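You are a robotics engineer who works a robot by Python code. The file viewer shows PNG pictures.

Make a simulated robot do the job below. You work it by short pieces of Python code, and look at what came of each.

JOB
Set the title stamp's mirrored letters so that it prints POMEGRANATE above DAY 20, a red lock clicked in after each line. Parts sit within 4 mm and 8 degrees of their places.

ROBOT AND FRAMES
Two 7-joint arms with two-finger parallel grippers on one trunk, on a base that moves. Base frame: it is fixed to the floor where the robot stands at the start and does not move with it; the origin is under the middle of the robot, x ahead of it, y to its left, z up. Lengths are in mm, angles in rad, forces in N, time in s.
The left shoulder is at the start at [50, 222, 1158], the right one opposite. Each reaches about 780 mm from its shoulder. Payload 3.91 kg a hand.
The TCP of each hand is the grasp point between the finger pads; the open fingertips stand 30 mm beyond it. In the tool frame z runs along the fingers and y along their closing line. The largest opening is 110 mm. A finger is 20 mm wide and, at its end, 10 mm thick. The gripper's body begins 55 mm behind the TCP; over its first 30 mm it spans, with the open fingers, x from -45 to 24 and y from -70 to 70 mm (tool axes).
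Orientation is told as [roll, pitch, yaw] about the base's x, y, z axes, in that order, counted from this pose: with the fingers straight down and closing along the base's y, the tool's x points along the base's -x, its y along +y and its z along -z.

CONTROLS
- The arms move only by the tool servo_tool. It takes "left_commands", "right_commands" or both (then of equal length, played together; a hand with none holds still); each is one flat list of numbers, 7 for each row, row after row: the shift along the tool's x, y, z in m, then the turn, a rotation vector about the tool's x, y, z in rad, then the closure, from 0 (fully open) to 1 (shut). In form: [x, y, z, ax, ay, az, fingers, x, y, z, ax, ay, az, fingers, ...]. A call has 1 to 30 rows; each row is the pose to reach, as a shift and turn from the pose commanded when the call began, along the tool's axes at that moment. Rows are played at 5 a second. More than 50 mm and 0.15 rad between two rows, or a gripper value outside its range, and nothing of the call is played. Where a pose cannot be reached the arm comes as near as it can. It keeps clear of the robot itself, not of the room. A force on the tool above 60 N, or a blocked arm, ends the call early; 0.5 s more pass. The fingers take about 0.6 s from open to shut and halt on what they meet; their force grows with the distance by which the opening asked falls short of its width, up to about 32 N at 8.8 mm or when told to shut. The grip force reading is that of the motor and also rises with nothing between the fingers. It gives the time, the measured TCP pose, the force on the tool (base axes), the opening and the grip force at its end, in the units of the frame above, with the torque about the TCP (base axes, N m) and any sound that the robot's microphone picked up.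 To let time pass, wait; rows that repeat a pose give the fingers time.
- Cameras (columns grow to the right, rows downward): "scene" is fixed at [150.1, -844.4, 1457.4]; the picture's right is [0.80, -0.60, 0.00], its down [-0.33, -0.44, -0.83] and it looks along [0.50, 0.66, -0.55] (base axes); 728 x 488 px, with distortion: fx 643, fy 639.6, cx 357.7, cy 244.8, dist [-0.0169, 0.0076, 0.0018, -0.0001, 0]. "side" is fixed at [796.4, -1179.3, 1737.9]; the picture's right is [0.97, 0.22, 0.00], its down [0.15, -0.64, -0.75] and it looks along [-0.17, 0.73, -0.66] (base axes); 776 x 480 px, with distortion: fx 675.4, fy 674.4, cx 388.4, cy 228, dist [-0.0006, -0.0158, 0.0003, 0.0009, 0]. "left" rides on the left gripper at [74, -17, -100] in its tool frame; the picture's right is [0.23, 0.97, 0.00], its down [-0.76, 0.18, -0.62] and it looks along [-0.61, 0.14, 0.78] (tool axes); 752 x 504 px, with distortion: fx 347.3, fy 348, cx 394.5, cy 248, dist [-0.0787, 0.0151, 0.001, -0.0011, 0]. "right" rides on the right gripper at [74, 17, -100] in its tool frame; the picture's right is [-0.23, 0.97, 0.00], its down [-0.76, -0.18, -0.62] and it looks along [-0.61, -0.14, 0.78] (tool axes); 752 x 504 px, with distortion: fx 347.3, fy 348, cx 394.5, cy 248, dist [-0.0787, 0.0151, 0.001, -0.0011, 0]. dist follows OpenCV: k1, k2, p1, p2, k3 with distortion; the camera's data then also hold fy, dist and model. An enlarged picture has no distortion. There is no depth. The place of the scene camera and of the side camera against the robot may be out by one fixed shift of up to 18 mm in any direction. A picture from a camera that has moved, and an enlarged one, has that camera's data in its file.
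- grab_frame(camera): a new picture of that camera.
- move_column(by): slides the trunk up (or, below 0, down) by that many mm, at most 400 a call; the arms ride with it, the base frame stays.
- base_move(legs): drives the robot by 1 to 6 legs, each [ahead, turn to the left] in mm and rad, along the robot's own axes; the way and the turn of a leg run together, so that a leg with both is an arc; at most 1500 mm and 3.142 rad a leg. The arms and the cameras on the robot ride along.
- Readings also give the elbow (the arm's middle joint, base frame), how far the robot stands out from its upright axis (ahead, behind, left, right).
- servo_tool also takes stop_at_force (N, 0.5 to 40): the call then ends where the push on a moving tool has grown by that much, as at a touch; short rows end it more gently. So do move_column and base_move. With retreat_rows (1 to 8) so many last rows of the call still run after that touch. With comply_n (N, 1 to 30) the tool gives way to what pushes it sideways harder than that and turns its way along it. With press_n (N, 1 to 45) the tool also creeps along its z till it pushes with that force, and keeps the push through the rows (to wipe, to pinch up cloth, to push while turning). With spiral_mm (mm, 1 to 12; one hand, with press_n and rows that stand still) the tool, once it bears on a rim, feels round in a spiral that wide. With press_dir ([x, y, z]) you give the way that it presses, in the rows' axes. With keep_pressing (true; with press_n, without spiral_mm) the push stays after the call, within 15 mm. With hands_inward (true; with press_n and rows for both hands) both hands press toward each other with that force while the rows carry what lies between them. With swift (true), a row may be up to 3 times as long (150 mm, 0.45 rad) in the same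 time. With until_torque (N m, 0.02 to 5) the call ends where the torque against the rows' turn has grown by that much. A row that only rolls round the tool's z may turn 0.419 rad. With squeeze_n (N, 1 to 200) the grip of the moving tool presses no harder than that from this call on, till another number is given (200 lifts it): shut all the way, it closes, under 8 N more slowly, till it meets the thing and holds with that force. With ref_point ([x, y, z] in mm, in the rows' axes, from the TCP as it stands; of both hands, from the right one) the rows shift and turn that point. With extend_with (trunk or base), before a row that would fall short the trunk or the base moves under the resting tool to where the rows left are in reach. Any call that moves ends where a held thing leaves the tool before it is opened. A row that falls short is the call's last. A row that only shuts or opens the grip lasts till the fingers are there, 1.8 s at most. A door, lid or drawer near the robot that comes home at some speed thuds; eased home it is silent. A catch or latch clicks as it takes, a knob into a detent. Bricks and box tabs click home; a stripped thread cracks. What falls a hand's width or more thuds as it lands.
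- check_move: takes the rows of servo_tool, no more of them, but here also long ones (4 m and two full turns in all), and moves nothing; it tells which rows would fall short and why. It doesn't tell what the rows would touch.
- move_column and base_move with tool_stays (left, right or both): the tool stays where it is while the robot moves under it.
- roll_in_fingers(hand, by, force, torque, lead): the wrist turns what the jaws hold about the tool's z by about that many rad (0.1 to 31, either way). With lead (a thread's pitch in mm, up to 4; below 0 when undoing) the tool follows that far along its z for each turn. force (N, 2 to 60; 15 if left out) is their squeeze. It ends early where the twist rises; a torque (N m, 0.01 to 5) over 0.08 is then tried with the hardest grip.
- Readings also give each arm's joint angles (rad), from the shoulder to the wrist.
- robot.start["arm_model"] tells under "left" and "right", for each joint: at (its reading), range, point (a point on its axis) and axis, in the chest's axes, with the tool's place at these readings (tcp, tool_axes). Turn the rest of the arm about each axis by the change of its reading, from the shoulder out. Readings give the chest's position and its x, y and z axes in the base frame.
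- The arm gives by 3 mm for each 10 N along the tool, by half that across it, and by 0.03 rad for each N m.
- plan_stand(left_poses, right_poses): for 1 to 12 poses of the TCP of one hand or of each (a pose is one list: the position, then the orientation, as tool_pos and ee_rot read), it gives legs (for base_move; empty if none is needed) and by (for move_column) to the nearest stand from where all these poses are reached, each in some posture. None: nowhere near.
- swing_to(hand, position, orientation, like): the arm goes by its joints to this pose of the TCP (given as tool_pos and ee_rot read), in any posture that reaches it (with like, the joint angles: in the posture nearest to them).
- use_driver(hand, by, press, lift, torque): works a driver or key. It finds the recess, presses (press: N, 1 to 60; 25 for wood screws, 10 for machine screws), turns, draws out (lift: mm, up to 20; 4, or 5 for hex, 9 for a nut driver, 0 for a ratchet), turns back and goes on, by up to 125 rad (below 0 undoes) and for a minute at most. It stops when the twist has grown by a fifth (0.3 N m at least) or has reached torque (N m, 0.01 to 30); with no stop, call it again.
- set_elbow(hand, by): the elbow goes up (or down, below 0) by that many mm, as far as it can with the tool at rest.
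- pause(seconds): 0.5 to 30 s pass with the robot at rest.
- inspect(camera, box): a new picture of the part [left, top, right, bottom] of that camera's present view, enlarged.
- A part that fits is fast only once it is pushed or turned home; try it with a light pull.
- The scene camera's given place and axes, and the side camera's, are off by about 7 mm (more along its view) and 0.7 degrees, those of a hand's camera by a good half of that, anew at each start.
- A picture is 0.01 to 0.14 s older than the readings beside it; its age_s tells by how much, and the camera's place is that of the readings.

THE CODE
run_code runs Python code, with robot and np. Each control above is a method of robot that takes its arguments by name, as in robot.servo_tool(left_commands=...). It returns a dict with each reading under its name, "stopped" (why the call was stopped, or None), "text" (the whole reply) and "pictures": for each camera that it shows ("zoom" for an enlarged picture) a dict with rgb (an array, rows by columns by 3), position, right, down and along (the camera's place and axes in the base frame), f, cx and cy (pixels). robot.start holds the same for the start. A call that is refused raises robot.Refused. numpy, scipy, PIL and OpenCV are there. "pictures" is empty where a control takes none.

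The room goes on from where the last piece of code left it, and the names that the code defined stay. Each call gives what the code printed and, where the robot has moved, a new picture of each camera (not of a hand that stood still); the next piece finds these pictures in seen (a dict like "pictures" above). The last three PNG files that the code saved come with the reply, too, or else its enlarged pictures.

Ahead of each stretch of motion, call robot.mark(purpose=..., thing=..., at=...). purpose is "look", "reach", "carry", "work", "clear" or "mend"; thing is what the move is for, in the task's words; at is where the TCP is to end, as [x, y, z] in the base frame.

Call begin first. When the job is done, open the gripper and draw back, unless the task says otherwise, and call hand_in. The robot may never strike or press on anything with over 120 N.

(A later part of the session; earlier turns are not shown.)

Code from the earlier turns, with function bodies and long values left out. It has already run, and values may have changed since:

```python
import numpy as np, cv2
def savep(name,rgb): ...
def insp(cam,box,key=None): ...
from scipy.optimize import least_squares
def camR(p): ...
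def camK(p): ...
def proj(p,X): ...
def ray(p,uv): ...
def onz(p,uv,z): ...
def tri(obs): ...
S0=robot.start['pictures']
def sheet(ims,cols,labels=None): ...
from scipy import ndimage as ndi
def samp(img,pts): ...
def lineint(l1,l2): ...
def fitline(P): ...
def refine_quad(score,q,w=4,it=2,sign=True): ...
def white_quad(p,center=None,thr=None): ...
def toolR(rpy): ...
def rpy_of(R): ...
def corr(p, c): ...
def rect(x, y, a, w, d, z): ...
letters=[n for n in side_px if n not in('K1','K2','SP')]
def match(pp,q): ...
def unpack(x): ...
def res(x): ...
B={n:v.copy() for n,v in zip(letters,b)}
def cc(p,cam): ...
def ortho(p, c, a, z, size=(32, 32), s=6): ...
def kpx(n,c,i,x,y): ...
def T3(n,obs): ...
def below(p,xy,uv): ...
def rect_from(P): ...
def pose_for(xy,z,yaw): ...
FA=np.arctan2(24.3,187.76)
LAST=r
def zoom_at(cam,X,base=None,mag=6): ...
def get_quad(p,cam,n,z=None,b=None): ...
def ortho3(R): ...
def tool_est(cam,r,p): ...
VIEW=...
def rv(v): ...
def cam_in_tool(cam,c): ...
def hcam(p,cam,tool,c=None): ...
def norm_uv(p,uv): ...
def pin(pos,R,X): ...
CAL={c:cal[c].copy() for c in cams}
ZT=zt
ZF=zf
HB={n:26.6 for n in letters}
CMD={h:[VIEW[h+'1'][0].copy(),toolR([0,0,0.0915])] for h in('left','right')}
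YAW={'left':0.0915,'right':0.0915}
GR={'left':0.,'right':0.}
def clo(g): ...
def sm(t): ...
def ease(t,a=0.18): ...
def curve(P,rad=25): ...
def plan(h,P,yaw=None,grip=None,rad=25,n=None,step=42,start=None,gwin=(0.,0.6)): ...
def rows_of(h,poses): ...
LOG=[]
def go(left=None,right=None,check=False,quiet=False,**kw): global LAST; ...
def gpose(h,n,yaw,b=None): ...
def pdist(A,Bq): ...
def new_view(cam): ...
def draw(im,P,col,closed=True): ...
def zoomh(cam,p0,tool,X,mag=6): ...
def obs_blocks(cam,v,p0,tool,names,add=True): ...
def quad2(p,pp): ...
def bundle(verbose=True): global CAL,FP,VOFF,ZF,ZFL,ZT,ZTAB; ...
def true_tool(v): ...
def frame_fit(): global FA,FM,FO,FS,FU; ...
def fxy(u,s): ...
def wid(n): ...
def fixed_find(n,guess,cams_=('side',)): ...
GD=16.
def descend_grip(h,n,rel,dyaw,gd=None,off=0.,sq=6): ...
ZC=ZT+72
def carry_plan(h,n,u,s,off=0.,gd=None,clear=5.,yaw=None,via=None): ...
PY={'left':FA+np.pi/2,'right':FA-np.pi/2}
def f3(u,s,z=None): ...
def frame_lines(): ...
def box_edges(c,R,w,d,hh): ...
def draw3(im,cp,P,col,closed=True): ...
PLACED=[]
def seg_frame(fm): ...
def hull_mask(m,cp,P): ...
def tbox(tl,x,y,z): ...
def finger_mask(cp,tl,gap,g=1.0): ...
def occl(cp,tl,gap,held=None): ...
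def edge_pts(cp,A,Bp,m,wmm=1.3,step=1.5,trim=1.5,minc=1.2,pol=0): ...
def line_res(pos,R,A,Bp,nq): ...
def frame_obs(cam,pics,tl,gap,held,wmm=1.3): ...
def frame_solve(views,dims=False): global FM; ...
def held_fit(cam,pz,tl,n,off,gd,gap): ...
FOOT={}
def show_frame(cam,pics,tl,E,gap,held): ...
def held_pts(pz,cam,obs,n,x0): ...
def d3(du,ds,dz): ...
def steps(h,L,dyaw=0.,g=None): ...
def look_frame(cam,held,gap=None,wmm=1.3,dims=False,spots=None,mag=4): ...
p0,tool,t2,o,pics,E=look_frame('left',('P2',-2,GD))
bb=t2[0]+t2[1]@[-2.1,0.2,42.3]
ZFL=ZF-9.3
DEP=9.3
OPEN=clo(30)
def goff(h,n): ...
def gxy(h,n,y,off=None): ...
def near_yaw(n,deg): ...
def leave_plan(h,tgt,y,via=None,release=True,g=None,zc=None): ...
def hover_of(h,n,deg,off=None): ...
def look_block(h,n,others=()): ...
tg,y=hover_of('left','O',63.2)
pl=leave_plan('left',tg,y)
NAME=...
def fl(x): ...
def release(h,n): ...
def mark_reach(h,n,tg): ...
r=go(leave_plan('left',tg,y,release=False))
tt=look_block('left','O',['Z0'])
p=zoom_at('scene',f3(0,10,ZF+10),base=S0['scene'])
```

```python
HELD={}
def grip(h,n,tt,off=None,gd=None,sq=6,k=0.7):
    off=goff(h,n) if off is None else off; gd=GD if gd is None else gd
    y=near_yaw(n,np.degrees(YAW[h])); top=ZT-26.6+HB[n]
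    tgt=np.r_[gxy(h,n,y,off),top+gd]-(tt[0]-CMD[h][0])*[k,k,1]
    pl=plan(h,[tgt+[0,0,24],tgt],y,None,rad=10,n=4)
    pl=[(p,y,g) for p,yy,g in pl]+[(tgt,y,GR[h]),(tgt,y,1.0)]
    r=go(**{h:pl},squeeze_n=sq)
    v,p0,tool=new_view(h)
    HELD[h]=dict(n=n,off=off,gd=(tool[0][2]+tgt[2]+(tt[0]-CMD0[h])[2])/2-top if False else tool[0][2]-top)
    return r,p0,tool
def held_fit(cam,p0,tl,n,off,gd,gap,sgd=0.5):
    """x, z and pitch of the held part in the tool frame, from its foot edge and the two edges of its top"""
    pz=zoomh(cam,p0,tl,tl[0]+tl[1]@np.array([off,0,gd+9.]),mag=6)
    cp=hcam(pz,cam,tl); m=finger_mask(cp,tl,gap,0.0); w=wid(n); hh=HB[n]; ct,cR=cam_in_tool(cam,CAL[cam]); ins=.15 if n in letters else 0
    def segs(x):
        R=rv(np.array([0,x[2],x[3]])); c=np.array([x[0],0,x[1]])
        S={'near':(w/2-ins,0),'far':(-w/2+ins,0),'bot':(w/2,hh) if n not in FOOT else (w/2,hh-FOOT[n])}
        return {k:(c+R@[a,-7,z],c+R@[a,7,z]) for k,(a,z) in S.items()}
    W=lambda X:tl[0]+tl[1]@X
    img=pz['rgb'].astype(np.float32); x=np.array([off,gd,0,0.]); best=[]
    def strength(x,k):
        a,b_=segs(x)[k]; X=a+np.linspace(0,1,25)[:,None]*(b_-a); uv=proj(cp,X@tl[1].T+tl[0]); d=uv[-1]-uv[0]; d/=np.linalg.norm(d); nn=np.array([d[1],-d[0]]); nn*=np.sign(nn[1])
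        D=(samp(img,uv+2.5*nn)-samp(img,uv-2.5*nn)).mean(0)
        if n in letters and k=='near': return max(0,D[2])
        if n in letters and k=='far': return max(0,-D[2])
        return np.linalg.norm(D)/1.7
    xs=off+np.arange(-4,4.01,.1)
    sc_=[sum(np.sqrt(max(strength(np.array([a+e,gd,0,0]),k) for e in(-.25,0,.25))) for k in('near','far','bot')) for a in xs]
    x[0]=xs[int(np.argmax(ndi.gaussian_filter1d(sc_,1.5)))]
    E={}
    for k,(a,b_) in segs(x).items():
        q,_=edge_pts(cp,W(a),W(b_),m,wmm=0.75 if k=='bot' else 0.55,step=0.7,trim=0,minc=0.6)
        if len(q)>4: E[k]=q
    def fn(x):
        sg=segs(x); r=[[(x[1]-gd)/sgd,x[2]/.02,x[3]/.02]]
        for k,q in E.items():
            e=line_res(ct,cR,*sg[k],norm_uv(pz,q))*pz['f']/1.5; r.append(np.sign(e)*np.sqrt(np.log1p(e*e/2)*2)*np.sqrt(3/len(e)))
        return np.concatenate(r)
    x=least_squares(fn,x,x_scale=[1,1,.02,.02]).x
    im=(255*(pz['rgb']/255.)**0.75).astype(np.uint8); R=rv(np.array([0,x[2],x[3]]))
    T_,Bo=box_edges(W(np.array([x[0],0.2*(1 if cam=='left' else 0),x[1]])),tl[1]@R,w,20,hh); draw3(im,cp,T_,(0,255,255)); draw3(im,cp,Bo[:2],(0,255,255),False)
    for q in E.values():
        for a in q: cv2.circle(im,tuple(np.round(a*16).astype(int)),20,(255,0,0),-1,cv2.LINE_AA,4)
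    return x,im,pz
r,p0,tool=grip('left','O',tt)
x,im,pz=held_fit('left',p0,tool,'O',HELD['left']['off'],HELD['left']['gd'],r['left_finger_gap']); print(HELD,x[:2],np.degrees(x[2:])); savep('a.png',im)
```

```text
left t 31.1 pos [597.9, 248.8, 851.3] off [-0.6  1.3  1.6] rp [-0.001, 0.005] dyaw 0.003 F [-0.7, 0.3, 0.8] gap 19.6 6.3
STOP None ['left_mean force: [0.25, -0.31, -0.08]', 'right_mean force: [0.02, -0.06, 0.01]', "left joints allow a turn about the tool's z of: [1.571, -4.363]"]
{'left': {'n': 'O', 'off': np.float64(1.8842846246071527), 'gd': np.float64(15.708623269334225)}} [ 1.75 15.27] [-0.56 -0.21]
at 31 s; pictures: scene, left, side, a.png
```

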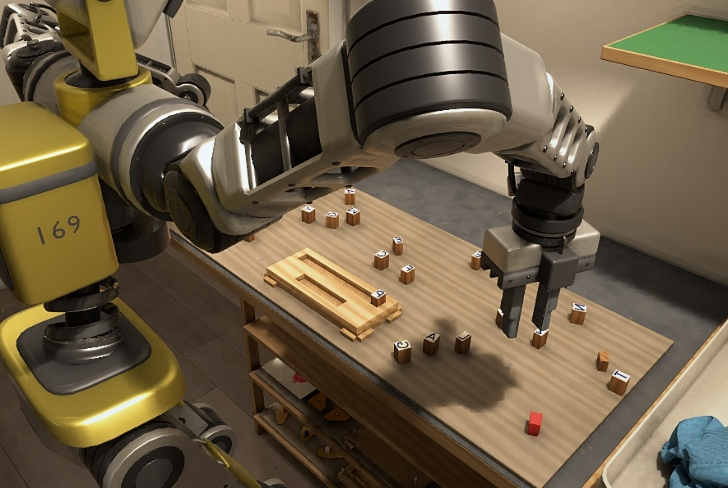

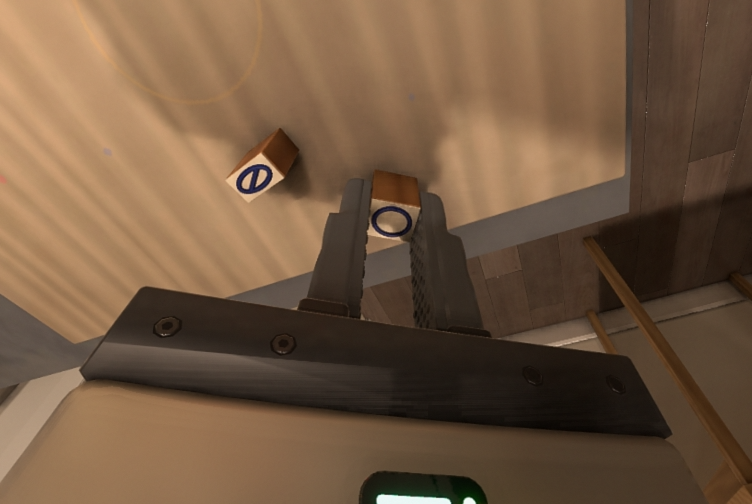

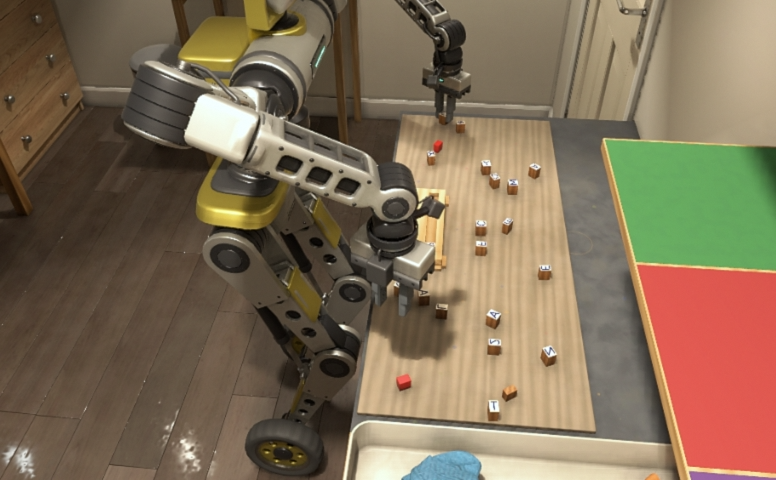

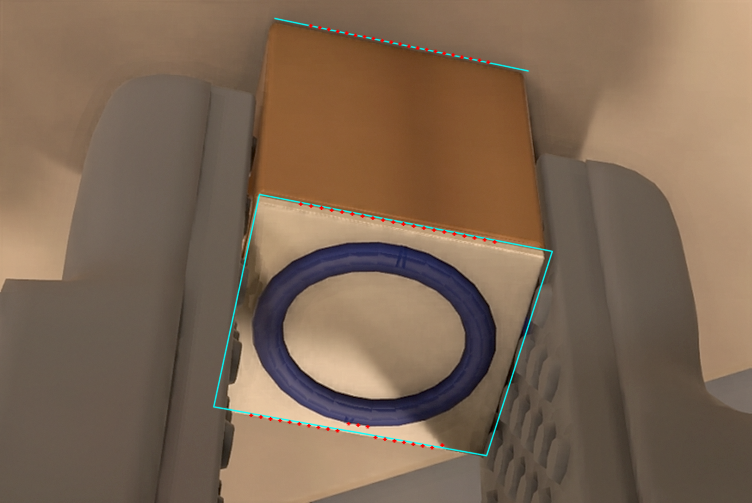

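```python
HELD['left'].update(off=x[0],gd=(x[1]+HELD['left']['gd'])/2)
YOFF={'left':0.05,'right':0.}
BIAS={'left':np.array([0.2,0.2,1.0]),'right':np.array([0.,0,0])}
def line_u(line): return 0. if line=='Long' else (FM['Sh'][0]+FM['Sh'][1])/2
END={'Long':wid('P2')+0.1,'Sh':FM['Sh'][2]}
def carry(h,line,gapmm=3.,via=None,other=None,clear=4.5):
    H=HELD[h]; n=H['n']; H['line']=line; y=H.get('yaw',PY[h])
    pl,tg=carry_plan(h,n,line_u(line),END[line]+gapmm+wid(n)/2,H['off'],H['gd'],clear=clear,via=via,yaw=y)
    k=len(pl); pl=[(p-BIAS[h]*float(sm((i+1)/k)),yy,g) for i,(p,yy,g) in enumerate(pl)]
    robot.mark(purpose='carry',thing=NAME[n],at=fl(tg-[0,0,clear+DEP]))
    a={h:pl}
    if other: a.update(other(k))
    rc=go(**a,check=True)
    if 'every row' not in rc['text']: return None
    return go(**a)
def aim(h,dims=False,show=True):
    H=HELD[h]; n=H['n']; gap=LAST[h+'_finger_gap']; held=(n,H['off'],H['gd'])
    p0,tool,t2,o,pics,E=look_frame(h,held,dims=dims)
    x,im,pz=held_fit(h,p0,t2,n,H['off'],H['gd'],gap,0.35)
    R=t2[1]@rv(np.array([0,x[2],0])); top=t2[0]+t2[1]@[x[0],YOFF[h],x[1]]; bb=top+R@[0,0,HB[n]]
    A=dict(u=(bb[:2]-FO)@FU-line_u(H['line']),s=(bb[:2]-FO)@FS,z=bb[2]-ZF,stop=(top[:2]-FO)@FS,dyaw=((rpy_of(t2[1])[2]-FA)%np.pi)-np.pi/2,x=x)
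    A['gap']=A['s']-wid(n)/2-END[H['line']]; H['aim']=A
    print(n,'held',x[:2],np.degrees(x[2:]),'| u %.2f gap %.2f z %.2f dyaw %.2f'%(A['u'],A['gap'],A['z'],np.degrees(A['dyaw'])),'| voff',o[:3],o[3:]*1000,'act-cmd',t2[0]-CMD[h][0],{k[0]+str(k[1]):len(e) for k,e in E.items()})
    if show: savep('a.png',sheet([im[:500,:750]]+show_frame(h,pics,t2,E,gap,held),2))
    return A,p0,t2
r=carry('left','Long')
A,p0,t2=aim('left',dims=True); print(FM)
```

```text
17 rows: every row is in reach
left t 35.0 pos [648.6, -224.3, 878.8] off [1.1 0.5 0.9] rp [0.004, 0.0] dyaw -0.004 F [0.3, 0.5, -0.7] gap 19.6 6.8
STOP None ["left joints allow a turn about the tool's z of: [3.142, -2.793]"]
O held [ 1.51 15.31] [-1.06  0.29] | u -0.33 gap 4.10 z 4.49 dyaw -0.11 | voff [-0.54  0.23  0.01] [0.37 0.01 2.26] act-cmd [0.   0.52 0.8 ] {'T1': 28, 'T2': 40, 'T0': 41, 'Sh0': 5, 'Sh2': 4, 'Long0': 7}
{'T': array([-66.28,  24.02, -13.18, 202.57]), 'Long': array([-10.46,  10.46,  -0.  , 189.09]), 'Sh': array([-52.68, -31.75,  43.52, 146.03])}
at 35 s; pictures: scene, left, side, a.png
```

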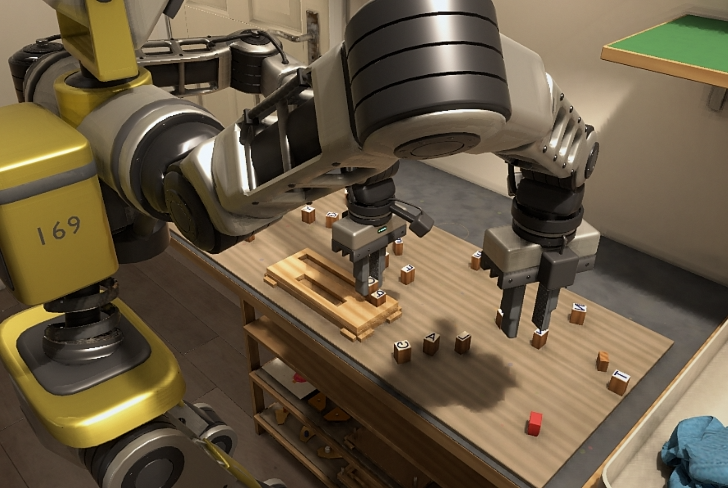

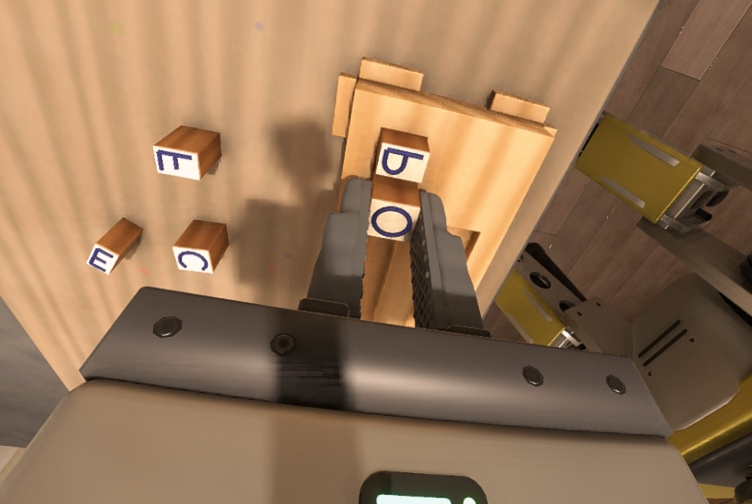

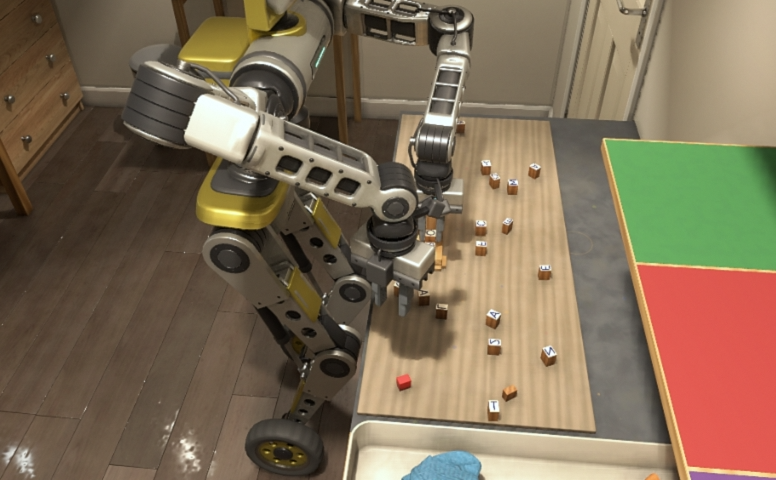

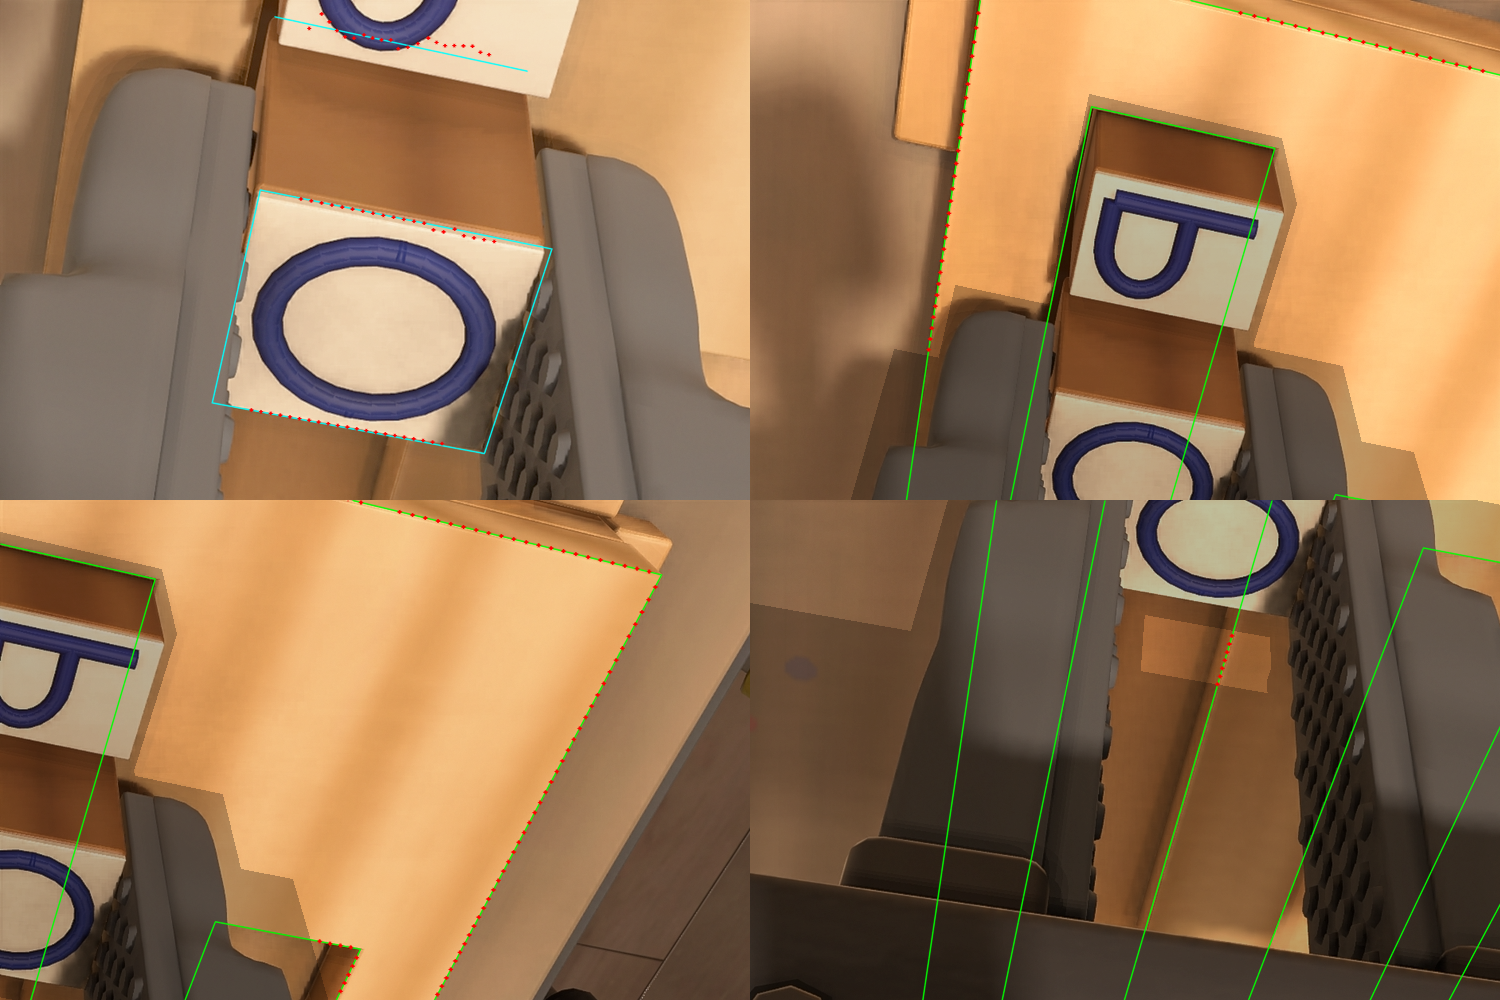

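```python
import inspect as _i
_fm=finger_mask
def held_mask(cp,tl,gap):
    m=finger_mask(cp,tl,gap,0.0); m2=np.zeros_like(m)
    cs=(cp['position'][:2]-FO)@FS; ts=(tl[0][:2]-FO)@FS
    if cs<ts:
        for n,u,s in PLACED:
            hull_mask(m2,cp,np.array([f3(u+a*10.9,s+b_*(wid(n)/2+1.),z) for a in(-1,1) for b_ in(-1,1) for z in(ZF,ZFL+HB[n]+.5)]))
    return m,m2
def held_fit(cam,p0,tl,n,off,gd,gap,sgd=0.5,pitch0=0.,rng=4):
    pz=zoomh(cam,p0,tl,tl[0]+tl[1]@np.array([off,0,gd+9.]),mag=6)
    cp=hcam(pz,cam,tl); m,m2=held_mask(cp,tl,gap); w=wid(n); hh=HB[n]; ct,cR=cam_in_tool(cam,CAL[cam]); ins=.15 if n in letters else 0
    def segs(x):
        R=rv(np.array([0,x[2],x[3]])); c=np.array([x[0],0,x[1]])
        S={'near':(w/2-ins,0),'far':(-w/2+ins,0),'bot':(w/2,hh) if n not in FOOT else (w/2,hh-FOOT[n])}
        return {k:(c+R@[a,-7,z],c+R@[a,7,z]) for k,(a,z) in S.items()}
    W=lambda X:tl[0]+tl[1]@X
    img=pz['rgb'].astype(np.float32); x=np.array([off,gd,pitch0,0.])
    uvb=proj(cp,W(sum(segs(x)['bot'])/2))[0]; keys=['near','far']
    if 0<=uvb[1]<m.shape[0] and not m2[int(uvb[1]),int(uvb[0])]: keys.append('bot')
    def strength(x,k):
        a,b_=segs(x)[k]; X=a+np.linspace(0,1,25)[:,None]*(b_-a); uv=proj(cp,X@tl[1].T+tl[0]); d=uv[-1]-uv[0]; d/=np.linalg.norm(d); nn=np.array([d[1],-d[0]]); nn*=np.sign(nn[1])
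        D=np.median(samp(img,uv+2.5*nn)-samp(img,uv-2.5*nn),0)
        if n in letters and k=='near': return max(0,D[2])
        if n in letters and k=='far': return max(0,-D[2])
        return np.linalg.norm(D)/1.7
    xs=off+np.arange(-rng,rng+.01,.1)
    sc_=[sum(np.sqrt(max(strength(np.array([a+e,gd,pitch0,0]),k) for e in(-.25,0,.25))) for k in keys) for a in xs]
    x[0]=xs[int(np.argmax(ndi.gaussian_filter1d(sc_,1.5)))]
    E={}
    for k in keys:
        a,b_=segs(x)[k]
        q,_=edge_pts(cp,W(a),W(b_),m,wmm=0.75 if k=='bot' else 0.55,step=0.7,trim=0,minc=0.6)
        if len(q)>4: E[k]=q
    def fn(x):
        sg=segs(x); r=[[(x[1]-gd)/sgd,(x[2]-pitch0)/(.02 if 'bot' in E else .002),x[3]/.02]]
        for k,q in E.items():
            e=line_res(ct,cR,*sg[k],norm_uv(pz,q))*pz['f']/(3. if k=='near' else 1.5); r.append(np.sign(e)*np.sqrt(np.log1p(e*e/2)*2)*np.sqrt(3/len(e)))
        return np.concatenate(r)
    x=least_squares(fn,x,x_scale=[1,1,.02,.02]).x
    im=(255*(pz['rgb']/255.)**0.75).astype(np.uint8); R=rv(np.array([0,x[2],x[3]]))
    T_,Bo=box_edges(W(np.array([x[0],YOFF[cam],x[1]])),tl[1]@R,w,20,hh); draw3(im,cp,T_,(0,255,255)); draw3(im,cp,Bo[:2],(0,255,255),False)
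    for q in E.values():
        for a in q: cv2.circle(im,tuple(np.round(a*16).astype(int)),20,(255,0,0),-1,cv2.LINE_AA,4)
    return x,im,pz
A,p0,t2=aim('left',show=False)
def insert(h,inter=0.6,f=4,ubias=0.):
    H=HELD[h]; A=H['aim']; du=-A['u']+ubias; z0=A['z']; g=A['gap']; dy=-A['dyaw']*0.7
    s1=-(g-2.0); zb=-z0-DEP+1.0
    L=[(du,s1*.6,-z0+2.4),(du,s1,-z0+1.0),(du,s1,-z0-0.3),(du,s1,-z0-1.7),(du,s1,-z0-4.5),(du,s1,zb+.8),(du,-g+0.8,zb),(du,-g-inter*.3,zb),(du,-g-inter,zb-.2),(du,-g-inter,zb-.5),(du,-g-inter,zb-.5)]
    z_end=CMD[h][0][2]+zb
    r=go(**{h:steps(h,L,dy)},stop_at_force=f)
    return r
def after(h):
    H=HELD[h]; n=H['n']; gap=LAST[h+'_finger_gap']; held=(n,H['off'],H['gd'])
    p0,tool,t2,o,pics,E=look_frame(h,held)
    x,im,pz=held_fit(h,p0,t2,n,H['aim']['x'][0],H['aim']['x'][1],gap,0.35,rng=2)
    top=t2[0]+t2[1]@[x[0],YOFF[h],x[1]]; s=(top[:2]-FO)@FS
    print('after: held',x[:2],'top u %.2f gap %.2f  foot z %.2f'%((top[:2]-FO)@FU-line_u(H['line']),s-wid(n)/2-END[H['line']],top[2]-HB[n]-ZF),'mean F',LAST.get(h+'_mean force'))
    savep('b.png',np.hstack([im[:500,:750],pics[0]['rgb'][:500,:750]])); return s,top[2]-HB[n]-ZF
r=insert('left'); s,zf_=after('left')
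```

```text
O held [ 1.33 15.37] [-0.02 -0.02] | u -0.33 gap 3.80 z 4.43 dyaw -0.11 | voff [-0.53  0.22  0.02] [0.39 0.01 2.23] act-cmd [0.   0.51 0.81] {'T1': 28, 'T2': 41, 'T0': 41, 'Sh0': 5, 'Sh2': 4, 'Long0': 7}
left t 37.3 pos [647.6, -227.7, 865.1] off [-0.8  1.4  0.4] rp [0.004, -0.002] dyaw -0.005 F [-0.2, 0.6, -0.7] gap 19.6 7.2
STOP None ["left joints allow a turn about the tool's z of: [2.967, -2.967]"]
after: held [ 1.29 15.32] top u -0.23 gap 0.07  foot z -8.54 mean F None
at 37 s; pictures: scene, left, side, b.png
```

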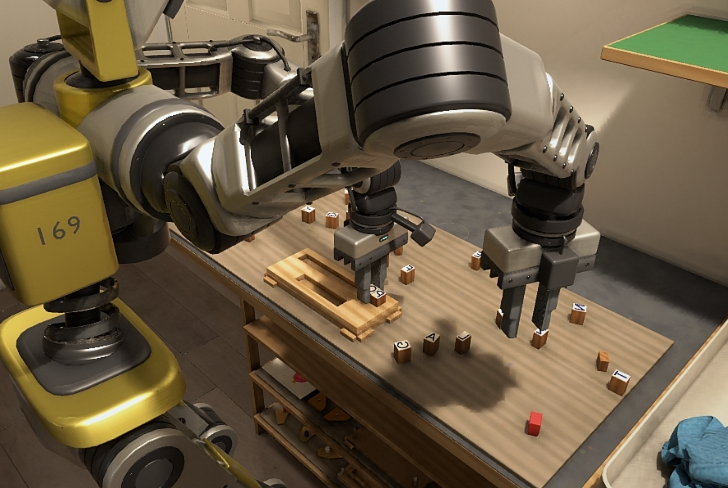

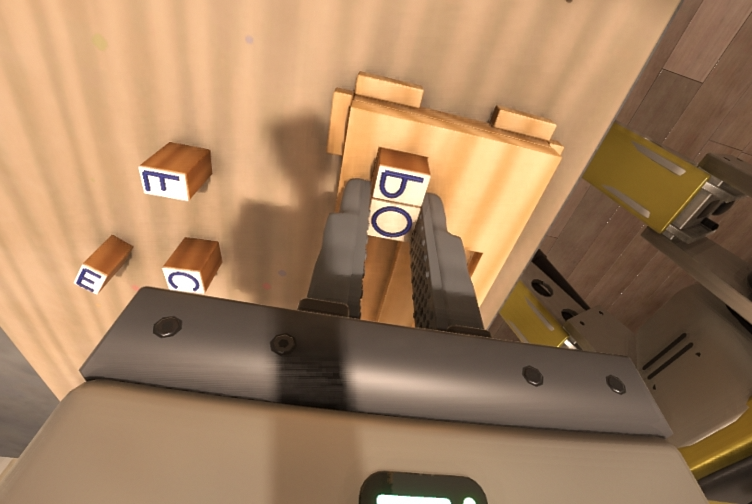

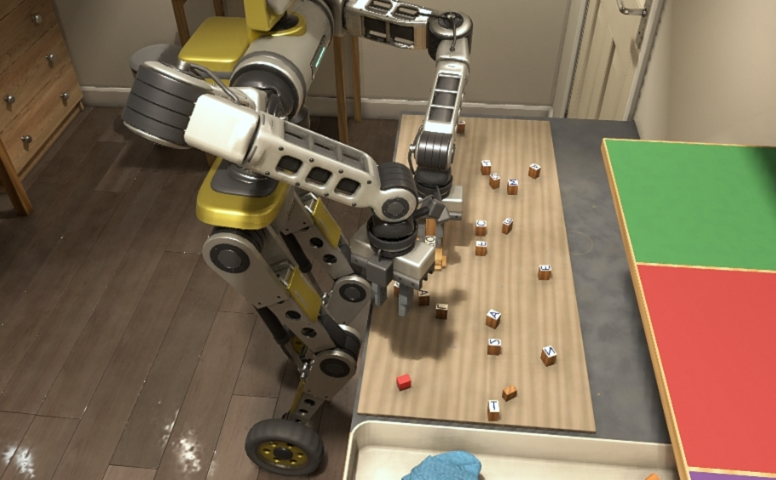

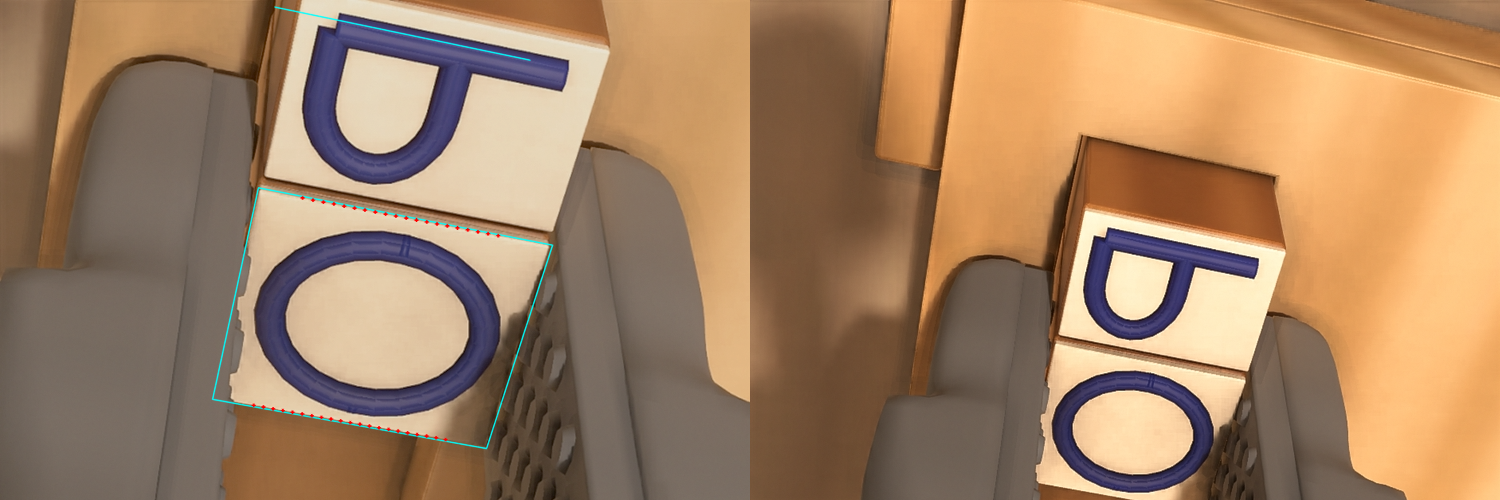

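```python
def done(h,s=None):
    H=HELD[h]; n=H['n']; line=H['line']; c=END[line]+wid(n)/2
    PLACED.append((n,line_u(line),c)); END[line]=c+wid(n)/2
    return release(h,n)
def go_hover(h,n,deg,other=None,via=None,off=None,mark=True):
    tg,y=hover_of(h,n,deg,off); tg=tg-BIAS[h]
    pl=leave_plan(h,tg,y,release=False,via=via); a={h:pl}
    if other: a.update(other(len(pl)))
    rc=go(**a,check=True)
    if 'every row' not in rc['text']: return None
    if mark: mark_reach(h,n,tg)
    return go(**a)
_go=go
def go(left=None,right=None,check=False,quiet=False,**kw):
    global LAST
    pl={h:list(p) for h,p in(('left',left),('right',right)) if p}
    n=max(len(p) for p in pl.values())
    for p in pl.values(): p+= [p[-1]]*(n-len(p))
    assert n<=30,n
    a={h+'_commands':rows_of(h,p) for h,p in pl.items()}
    if check:
        r=robot.check_move(**a)
        if 'every row' not in r['text']: print(n,'rows:',r['text'])
        return r
    r=robot.servo_tool(**a,**kw); LAST=r
    for h,p in pl.items():
        GR[h]=p[-1][2]
        if r['stopped'] is None and 'press_n' not in kw:
            CMD[h]=[p[-1][0].copy(),toolR([0,0,p[-1][1]])]; YAW[h]=p[-1][1]
        else:
            y=r[h+'_ee_rot'][2]; y=y+2*np.pi*np.round((p[-1][1]-y)/(2*np.pi))
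            CMD[h]=[np.array(r[h+'_tool_pos'],float),toolR([0,0,y])]; YAW[h]=y
        d=np.array(r[h+'_tool_pos'])-CMD[h][0]; dy=(r[h+'_ee_rot'][2]-YAW[h]+np.pi)%(2*np.pi)-np.pi
        LOG.append((h,CMD[h][0].copy(),YAW[h],d,r[h+'_ee_rot'][:2],dy))
        if not quiet: print(h,n,'rows t',r['clock'],'pos',r[h+'_tool_pos'],'off',d.round(1),'rp',r[h+'_ee_rot'][:2],'dyaw %.3f'%dy,'F',r[h+'_wrist_force'],'gap',r[h+'_finger_gap'],r[h+'_finger_force'])
    extra=[l for l in r['text'].split('\n') if l.split(':')[0] not in robot.start and 'joints allow' not in l and 'mean force' not in l]
    if r['stopped'] or extra: print('STOP',r['stopped'],extra)
    return r
done('left')
r=go_hover('left','M',282.1)
if r: tt=look_block('left','M',['D']); print(r['left_joint angles'])
```

```text
left 29 rows t 44.1 pos [787.5, 3.5, 894.2] off [-0.1  1.  -0.4] rp [0.001, 0.003] dyaw 0.001 F [0.2, 0.1, 0.5] gap 29.6 0.0
M in tool [ 0.34 -0.18 59.3 ] actual-cmd [0.29 0.68 0.31] voff [ 0.08 -0.13 -0.03] ZT 835.6
[1.604, 0.382, -1.88, 1.421, -1.496, 1.286, 2.714]
at 44 s; pictures: scene, left, side, a.png
```

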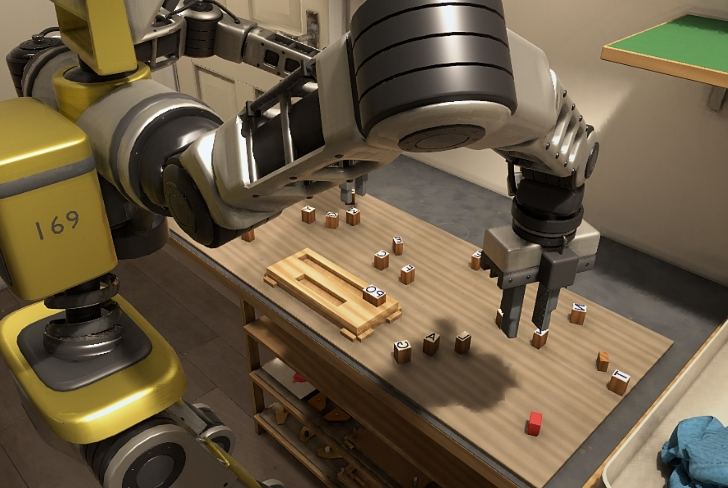

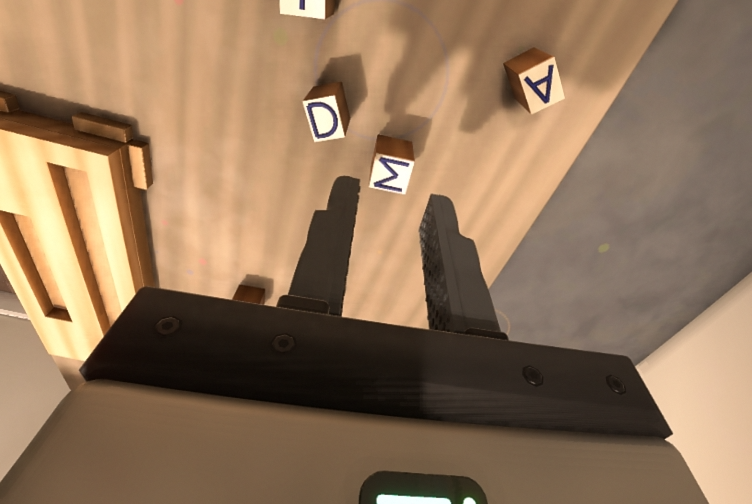

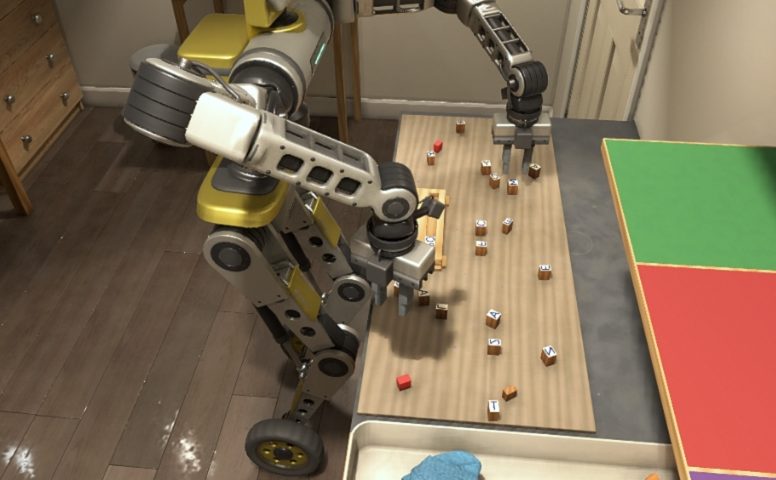

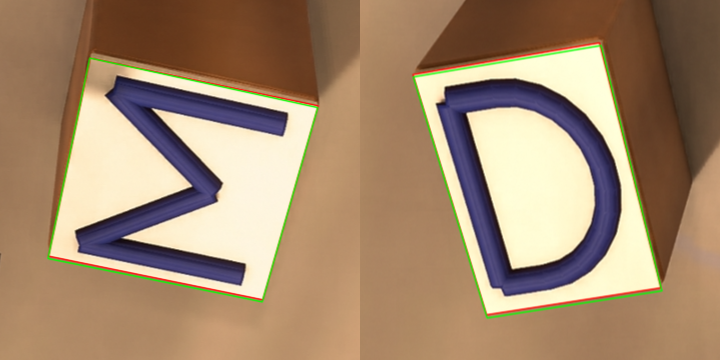

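```python
def trap(t,T,ta):
    t=np.clip(t,0,T); ta=min(ta,T/2); v=1/(T-ta)
    return float(v*t*t/(2*ta) if t<ta else (1-v*(T-t)**2/(2*ta) if t>T-ta else v*(t-ta/2)))
def hop(h,tgt,y,zc=None,via=None,g=None,n=None,lead=1.6,tail=1.6):
    """rise, travel while turning, and come down, all in one flowing path"""
    c0=CMD[h][0]; tgt=np.array(tgt,float); y0=YAW[h]; g0=GR[h]; g=g0 if g is None else g
    zc=max(ZC+4 if zc is None else zc,0)
    out,sl=curve([np.r_[c0[:2],0]]+[np.r_[v_[:2],0] for v_ in(via or [])]+[np.r_[tgt[:2],0]],80)
    nn=int(np.ceil(max(sl[-1]/44,abs(y-y0)/0.147,0.5)+2.2+lead+tail-.3)); nn=max(nn,n or 0)
    while True:
        pl=[]
        for t in range(1,nn+1):
            e=trap(t-lead,nn-lead-tail,2.2); xy=[np.interp(e*sl[-1],sl,out[:,k]) for k in(0,1)]
            za=max(zc,c0[2]); zb=max(zc,tgt[2])
            z=c0[2]+(za-c0[2])*sm(t/3)+(zb-za)*e-(zb-tgt[2])*sm((t-(nn-3))/3)
            pl.append((np.r_[xy,z],y0+(y-y0)*e,g0+(g-g0)*float(sm((t-2)/4))))
        P=np.array([c0]+[p[0] for p in pl]); Y=np.array([y0]+[p[1] for p in pl])
        if np.linalg.norm(np.diff(P,axis=0),axis=1).max()<48 and np.abs(np.diff(Y)).max()<0.149: return pl
        nn+=1
def both(a):
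    """a: hand -> function of row count; both hands get the same count"""
    n=max(len(f(None)) for f in a.values()); return {h:f(n) for h,f in a.items()}
def run(a,mark):
    a=both(a); rc=go(**a,check=True)
    if 'every row' not in rc['text']: return None
    mark(); return go(**a)
def carry(h,line,gapmm=3.,via=None,other=None,clear=4.5):
    H=HELD[h]; n=H['n']; H['line']=line; y=H.get('yaw',PY[h])
    tg=np.r_[fxy(line_u(line),END[line]+gapmm+wid(n)/2)-toolR([0,0,y])[:2,0]*H['off'],ZF+clear+HB[n]+H['gd']]
    a={h:lambda k:hop(h,tg-BIAS[h],y,zc=ZF+33+HB[n]+H['gd'],via=via,n=k)}; a.update(other or {})
    return run(a,lambda:robot.mark(purpose='carry',thing=NAME[n],at=fl(tg-[0,0,clear+DEP])))
def to_hover(h,n,deg,via=None,off=None):
    tg,y=hover_of(h,n,deg,off)
    return lambda k:hop(h,tg-BIAS[h],y,via=via,g=OPEN,n=k,tail=0.0,zc=ZT+66)
def go_hover(h,n,deg,other=None,via=None,off=None):
    a={h:to_hover(h,n,deg,via,off)}; a.update(other or {})
    return run(a,lambda:mark_reach(h,n,hover_of(h,n,deg,off)[0]))
def pick(h,n,tt,**kw):
    r,p0,tool=grip(h,n,tt,**kw); H=HELD[h]
    if not 18.5<r[h+'_finger_gap']<20.6: print('BAD GRIP'); return False
    x,im,pz=held_fit(h,p0,tool,n,H['off'],H['gd'],r[h+'_finger_gap']); savep('g.png',im)
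    print('held: planned %.2f %.2f'%(H['off'],H['gd']),'seen',x[:2],np.degrees(x[2:]))
    H.update(off=x[0],gd=(x[1]+H['gd'])/2); return True
if pick('left','M',tt):
    r=carry('left','Long')
    if r: A,p0,t2=aim('left',dims=True)
```

```text
left 6 rows t 46.8 pos [787.0, 2.4, 852.3] off [-0.7  0.2  1. ] rp [-0.001, 0.003] dyaw -0.002 F [-0.6, -0.5, 0.3] gap 19.5 6.4
held: planned 1.00 16.52 seen [ 0.97 17.14] [-0.3   0.06]
left 28 rows t 52.8 pos [646.9, -208.0, 880.6] off [ 1.7 -0.9  1.3] rp [0.001, -0.001] dyaw 0.000 F [-0.1, -1.0, -0.6] gap 19.5 7.1
M held [ 1.11 16.96] [0.02 0.  ] | u 0.72 gap 3.11 z 4.70 dyaw 0.07 | voff [ 0.04  0.87 -0.12] [ 0.25 -0.36  1.32] act-cmd [0.96 0.5  1.33] {'T1': 29, 'Sh1': 12, 'Sh2': 20, 'T0': 46, 'Sh0': 17, 'Long0': 6}
at 53 s; pictures: scene, left, side, g.png, a.png
```

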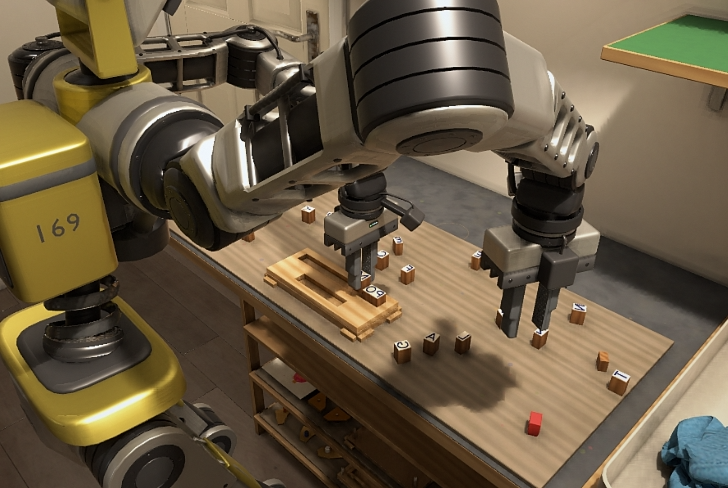

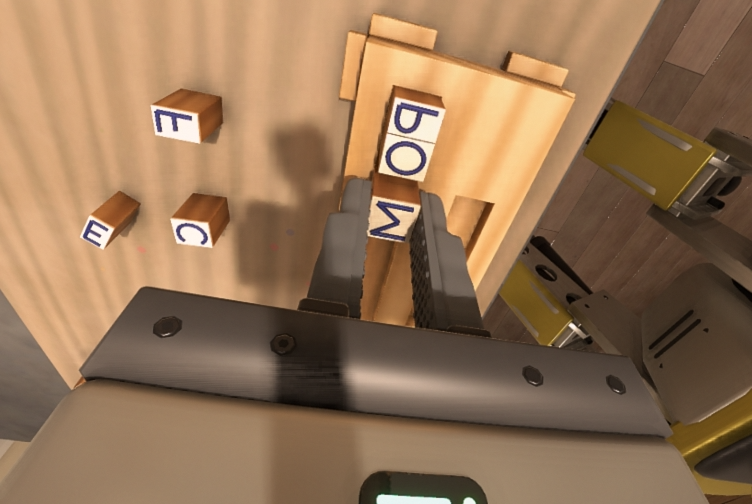

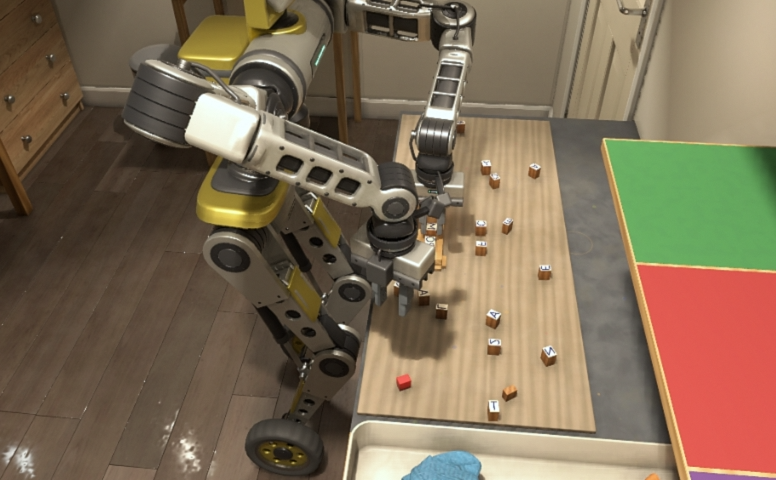

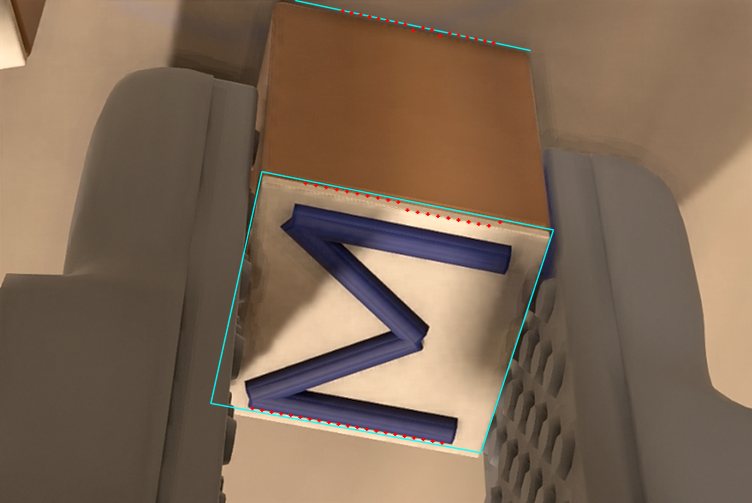

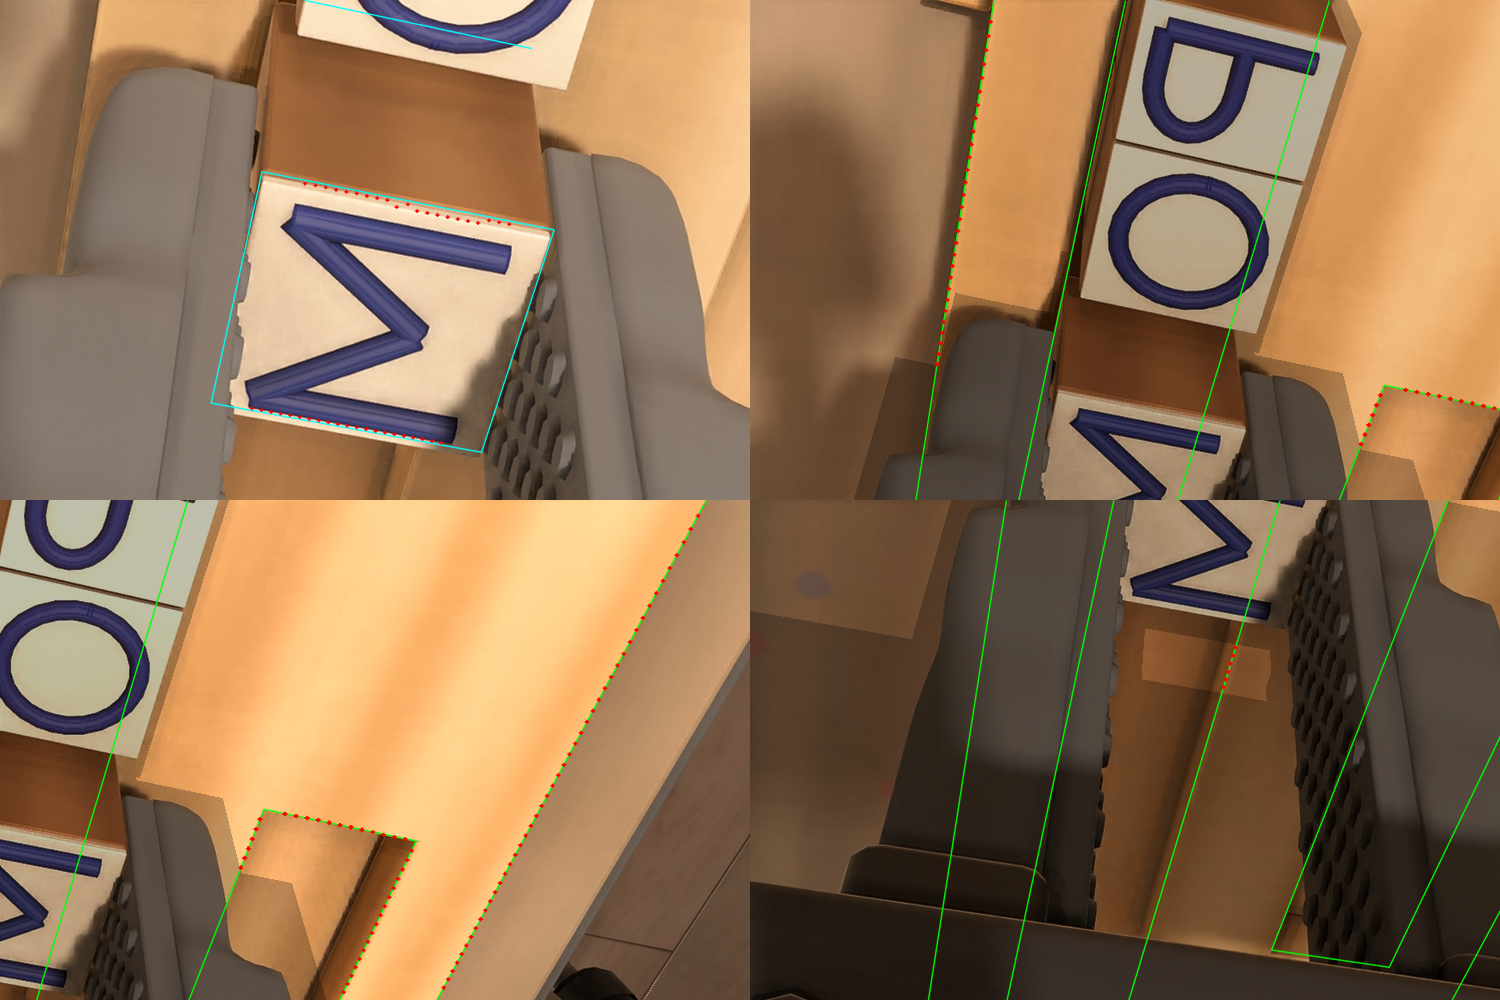

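```python
r=insert('left',inter=1.1); s,zf_=after('left')
```

```text
left 11 rows t 55.3 pos [645.3, -211.6, 865.8] off [ 0.3 -0.2  0. ] rp [0.001, -0.002] dyaw 0.001 F [-0.3, 0.3, 0.3] gap 19.5 6.6
after: held [ 0.55 16.83] top u -0.54 gap 0.31  foot z -9.29 mean F None
at 55 s; pictures: scene, left, side, b.png
```

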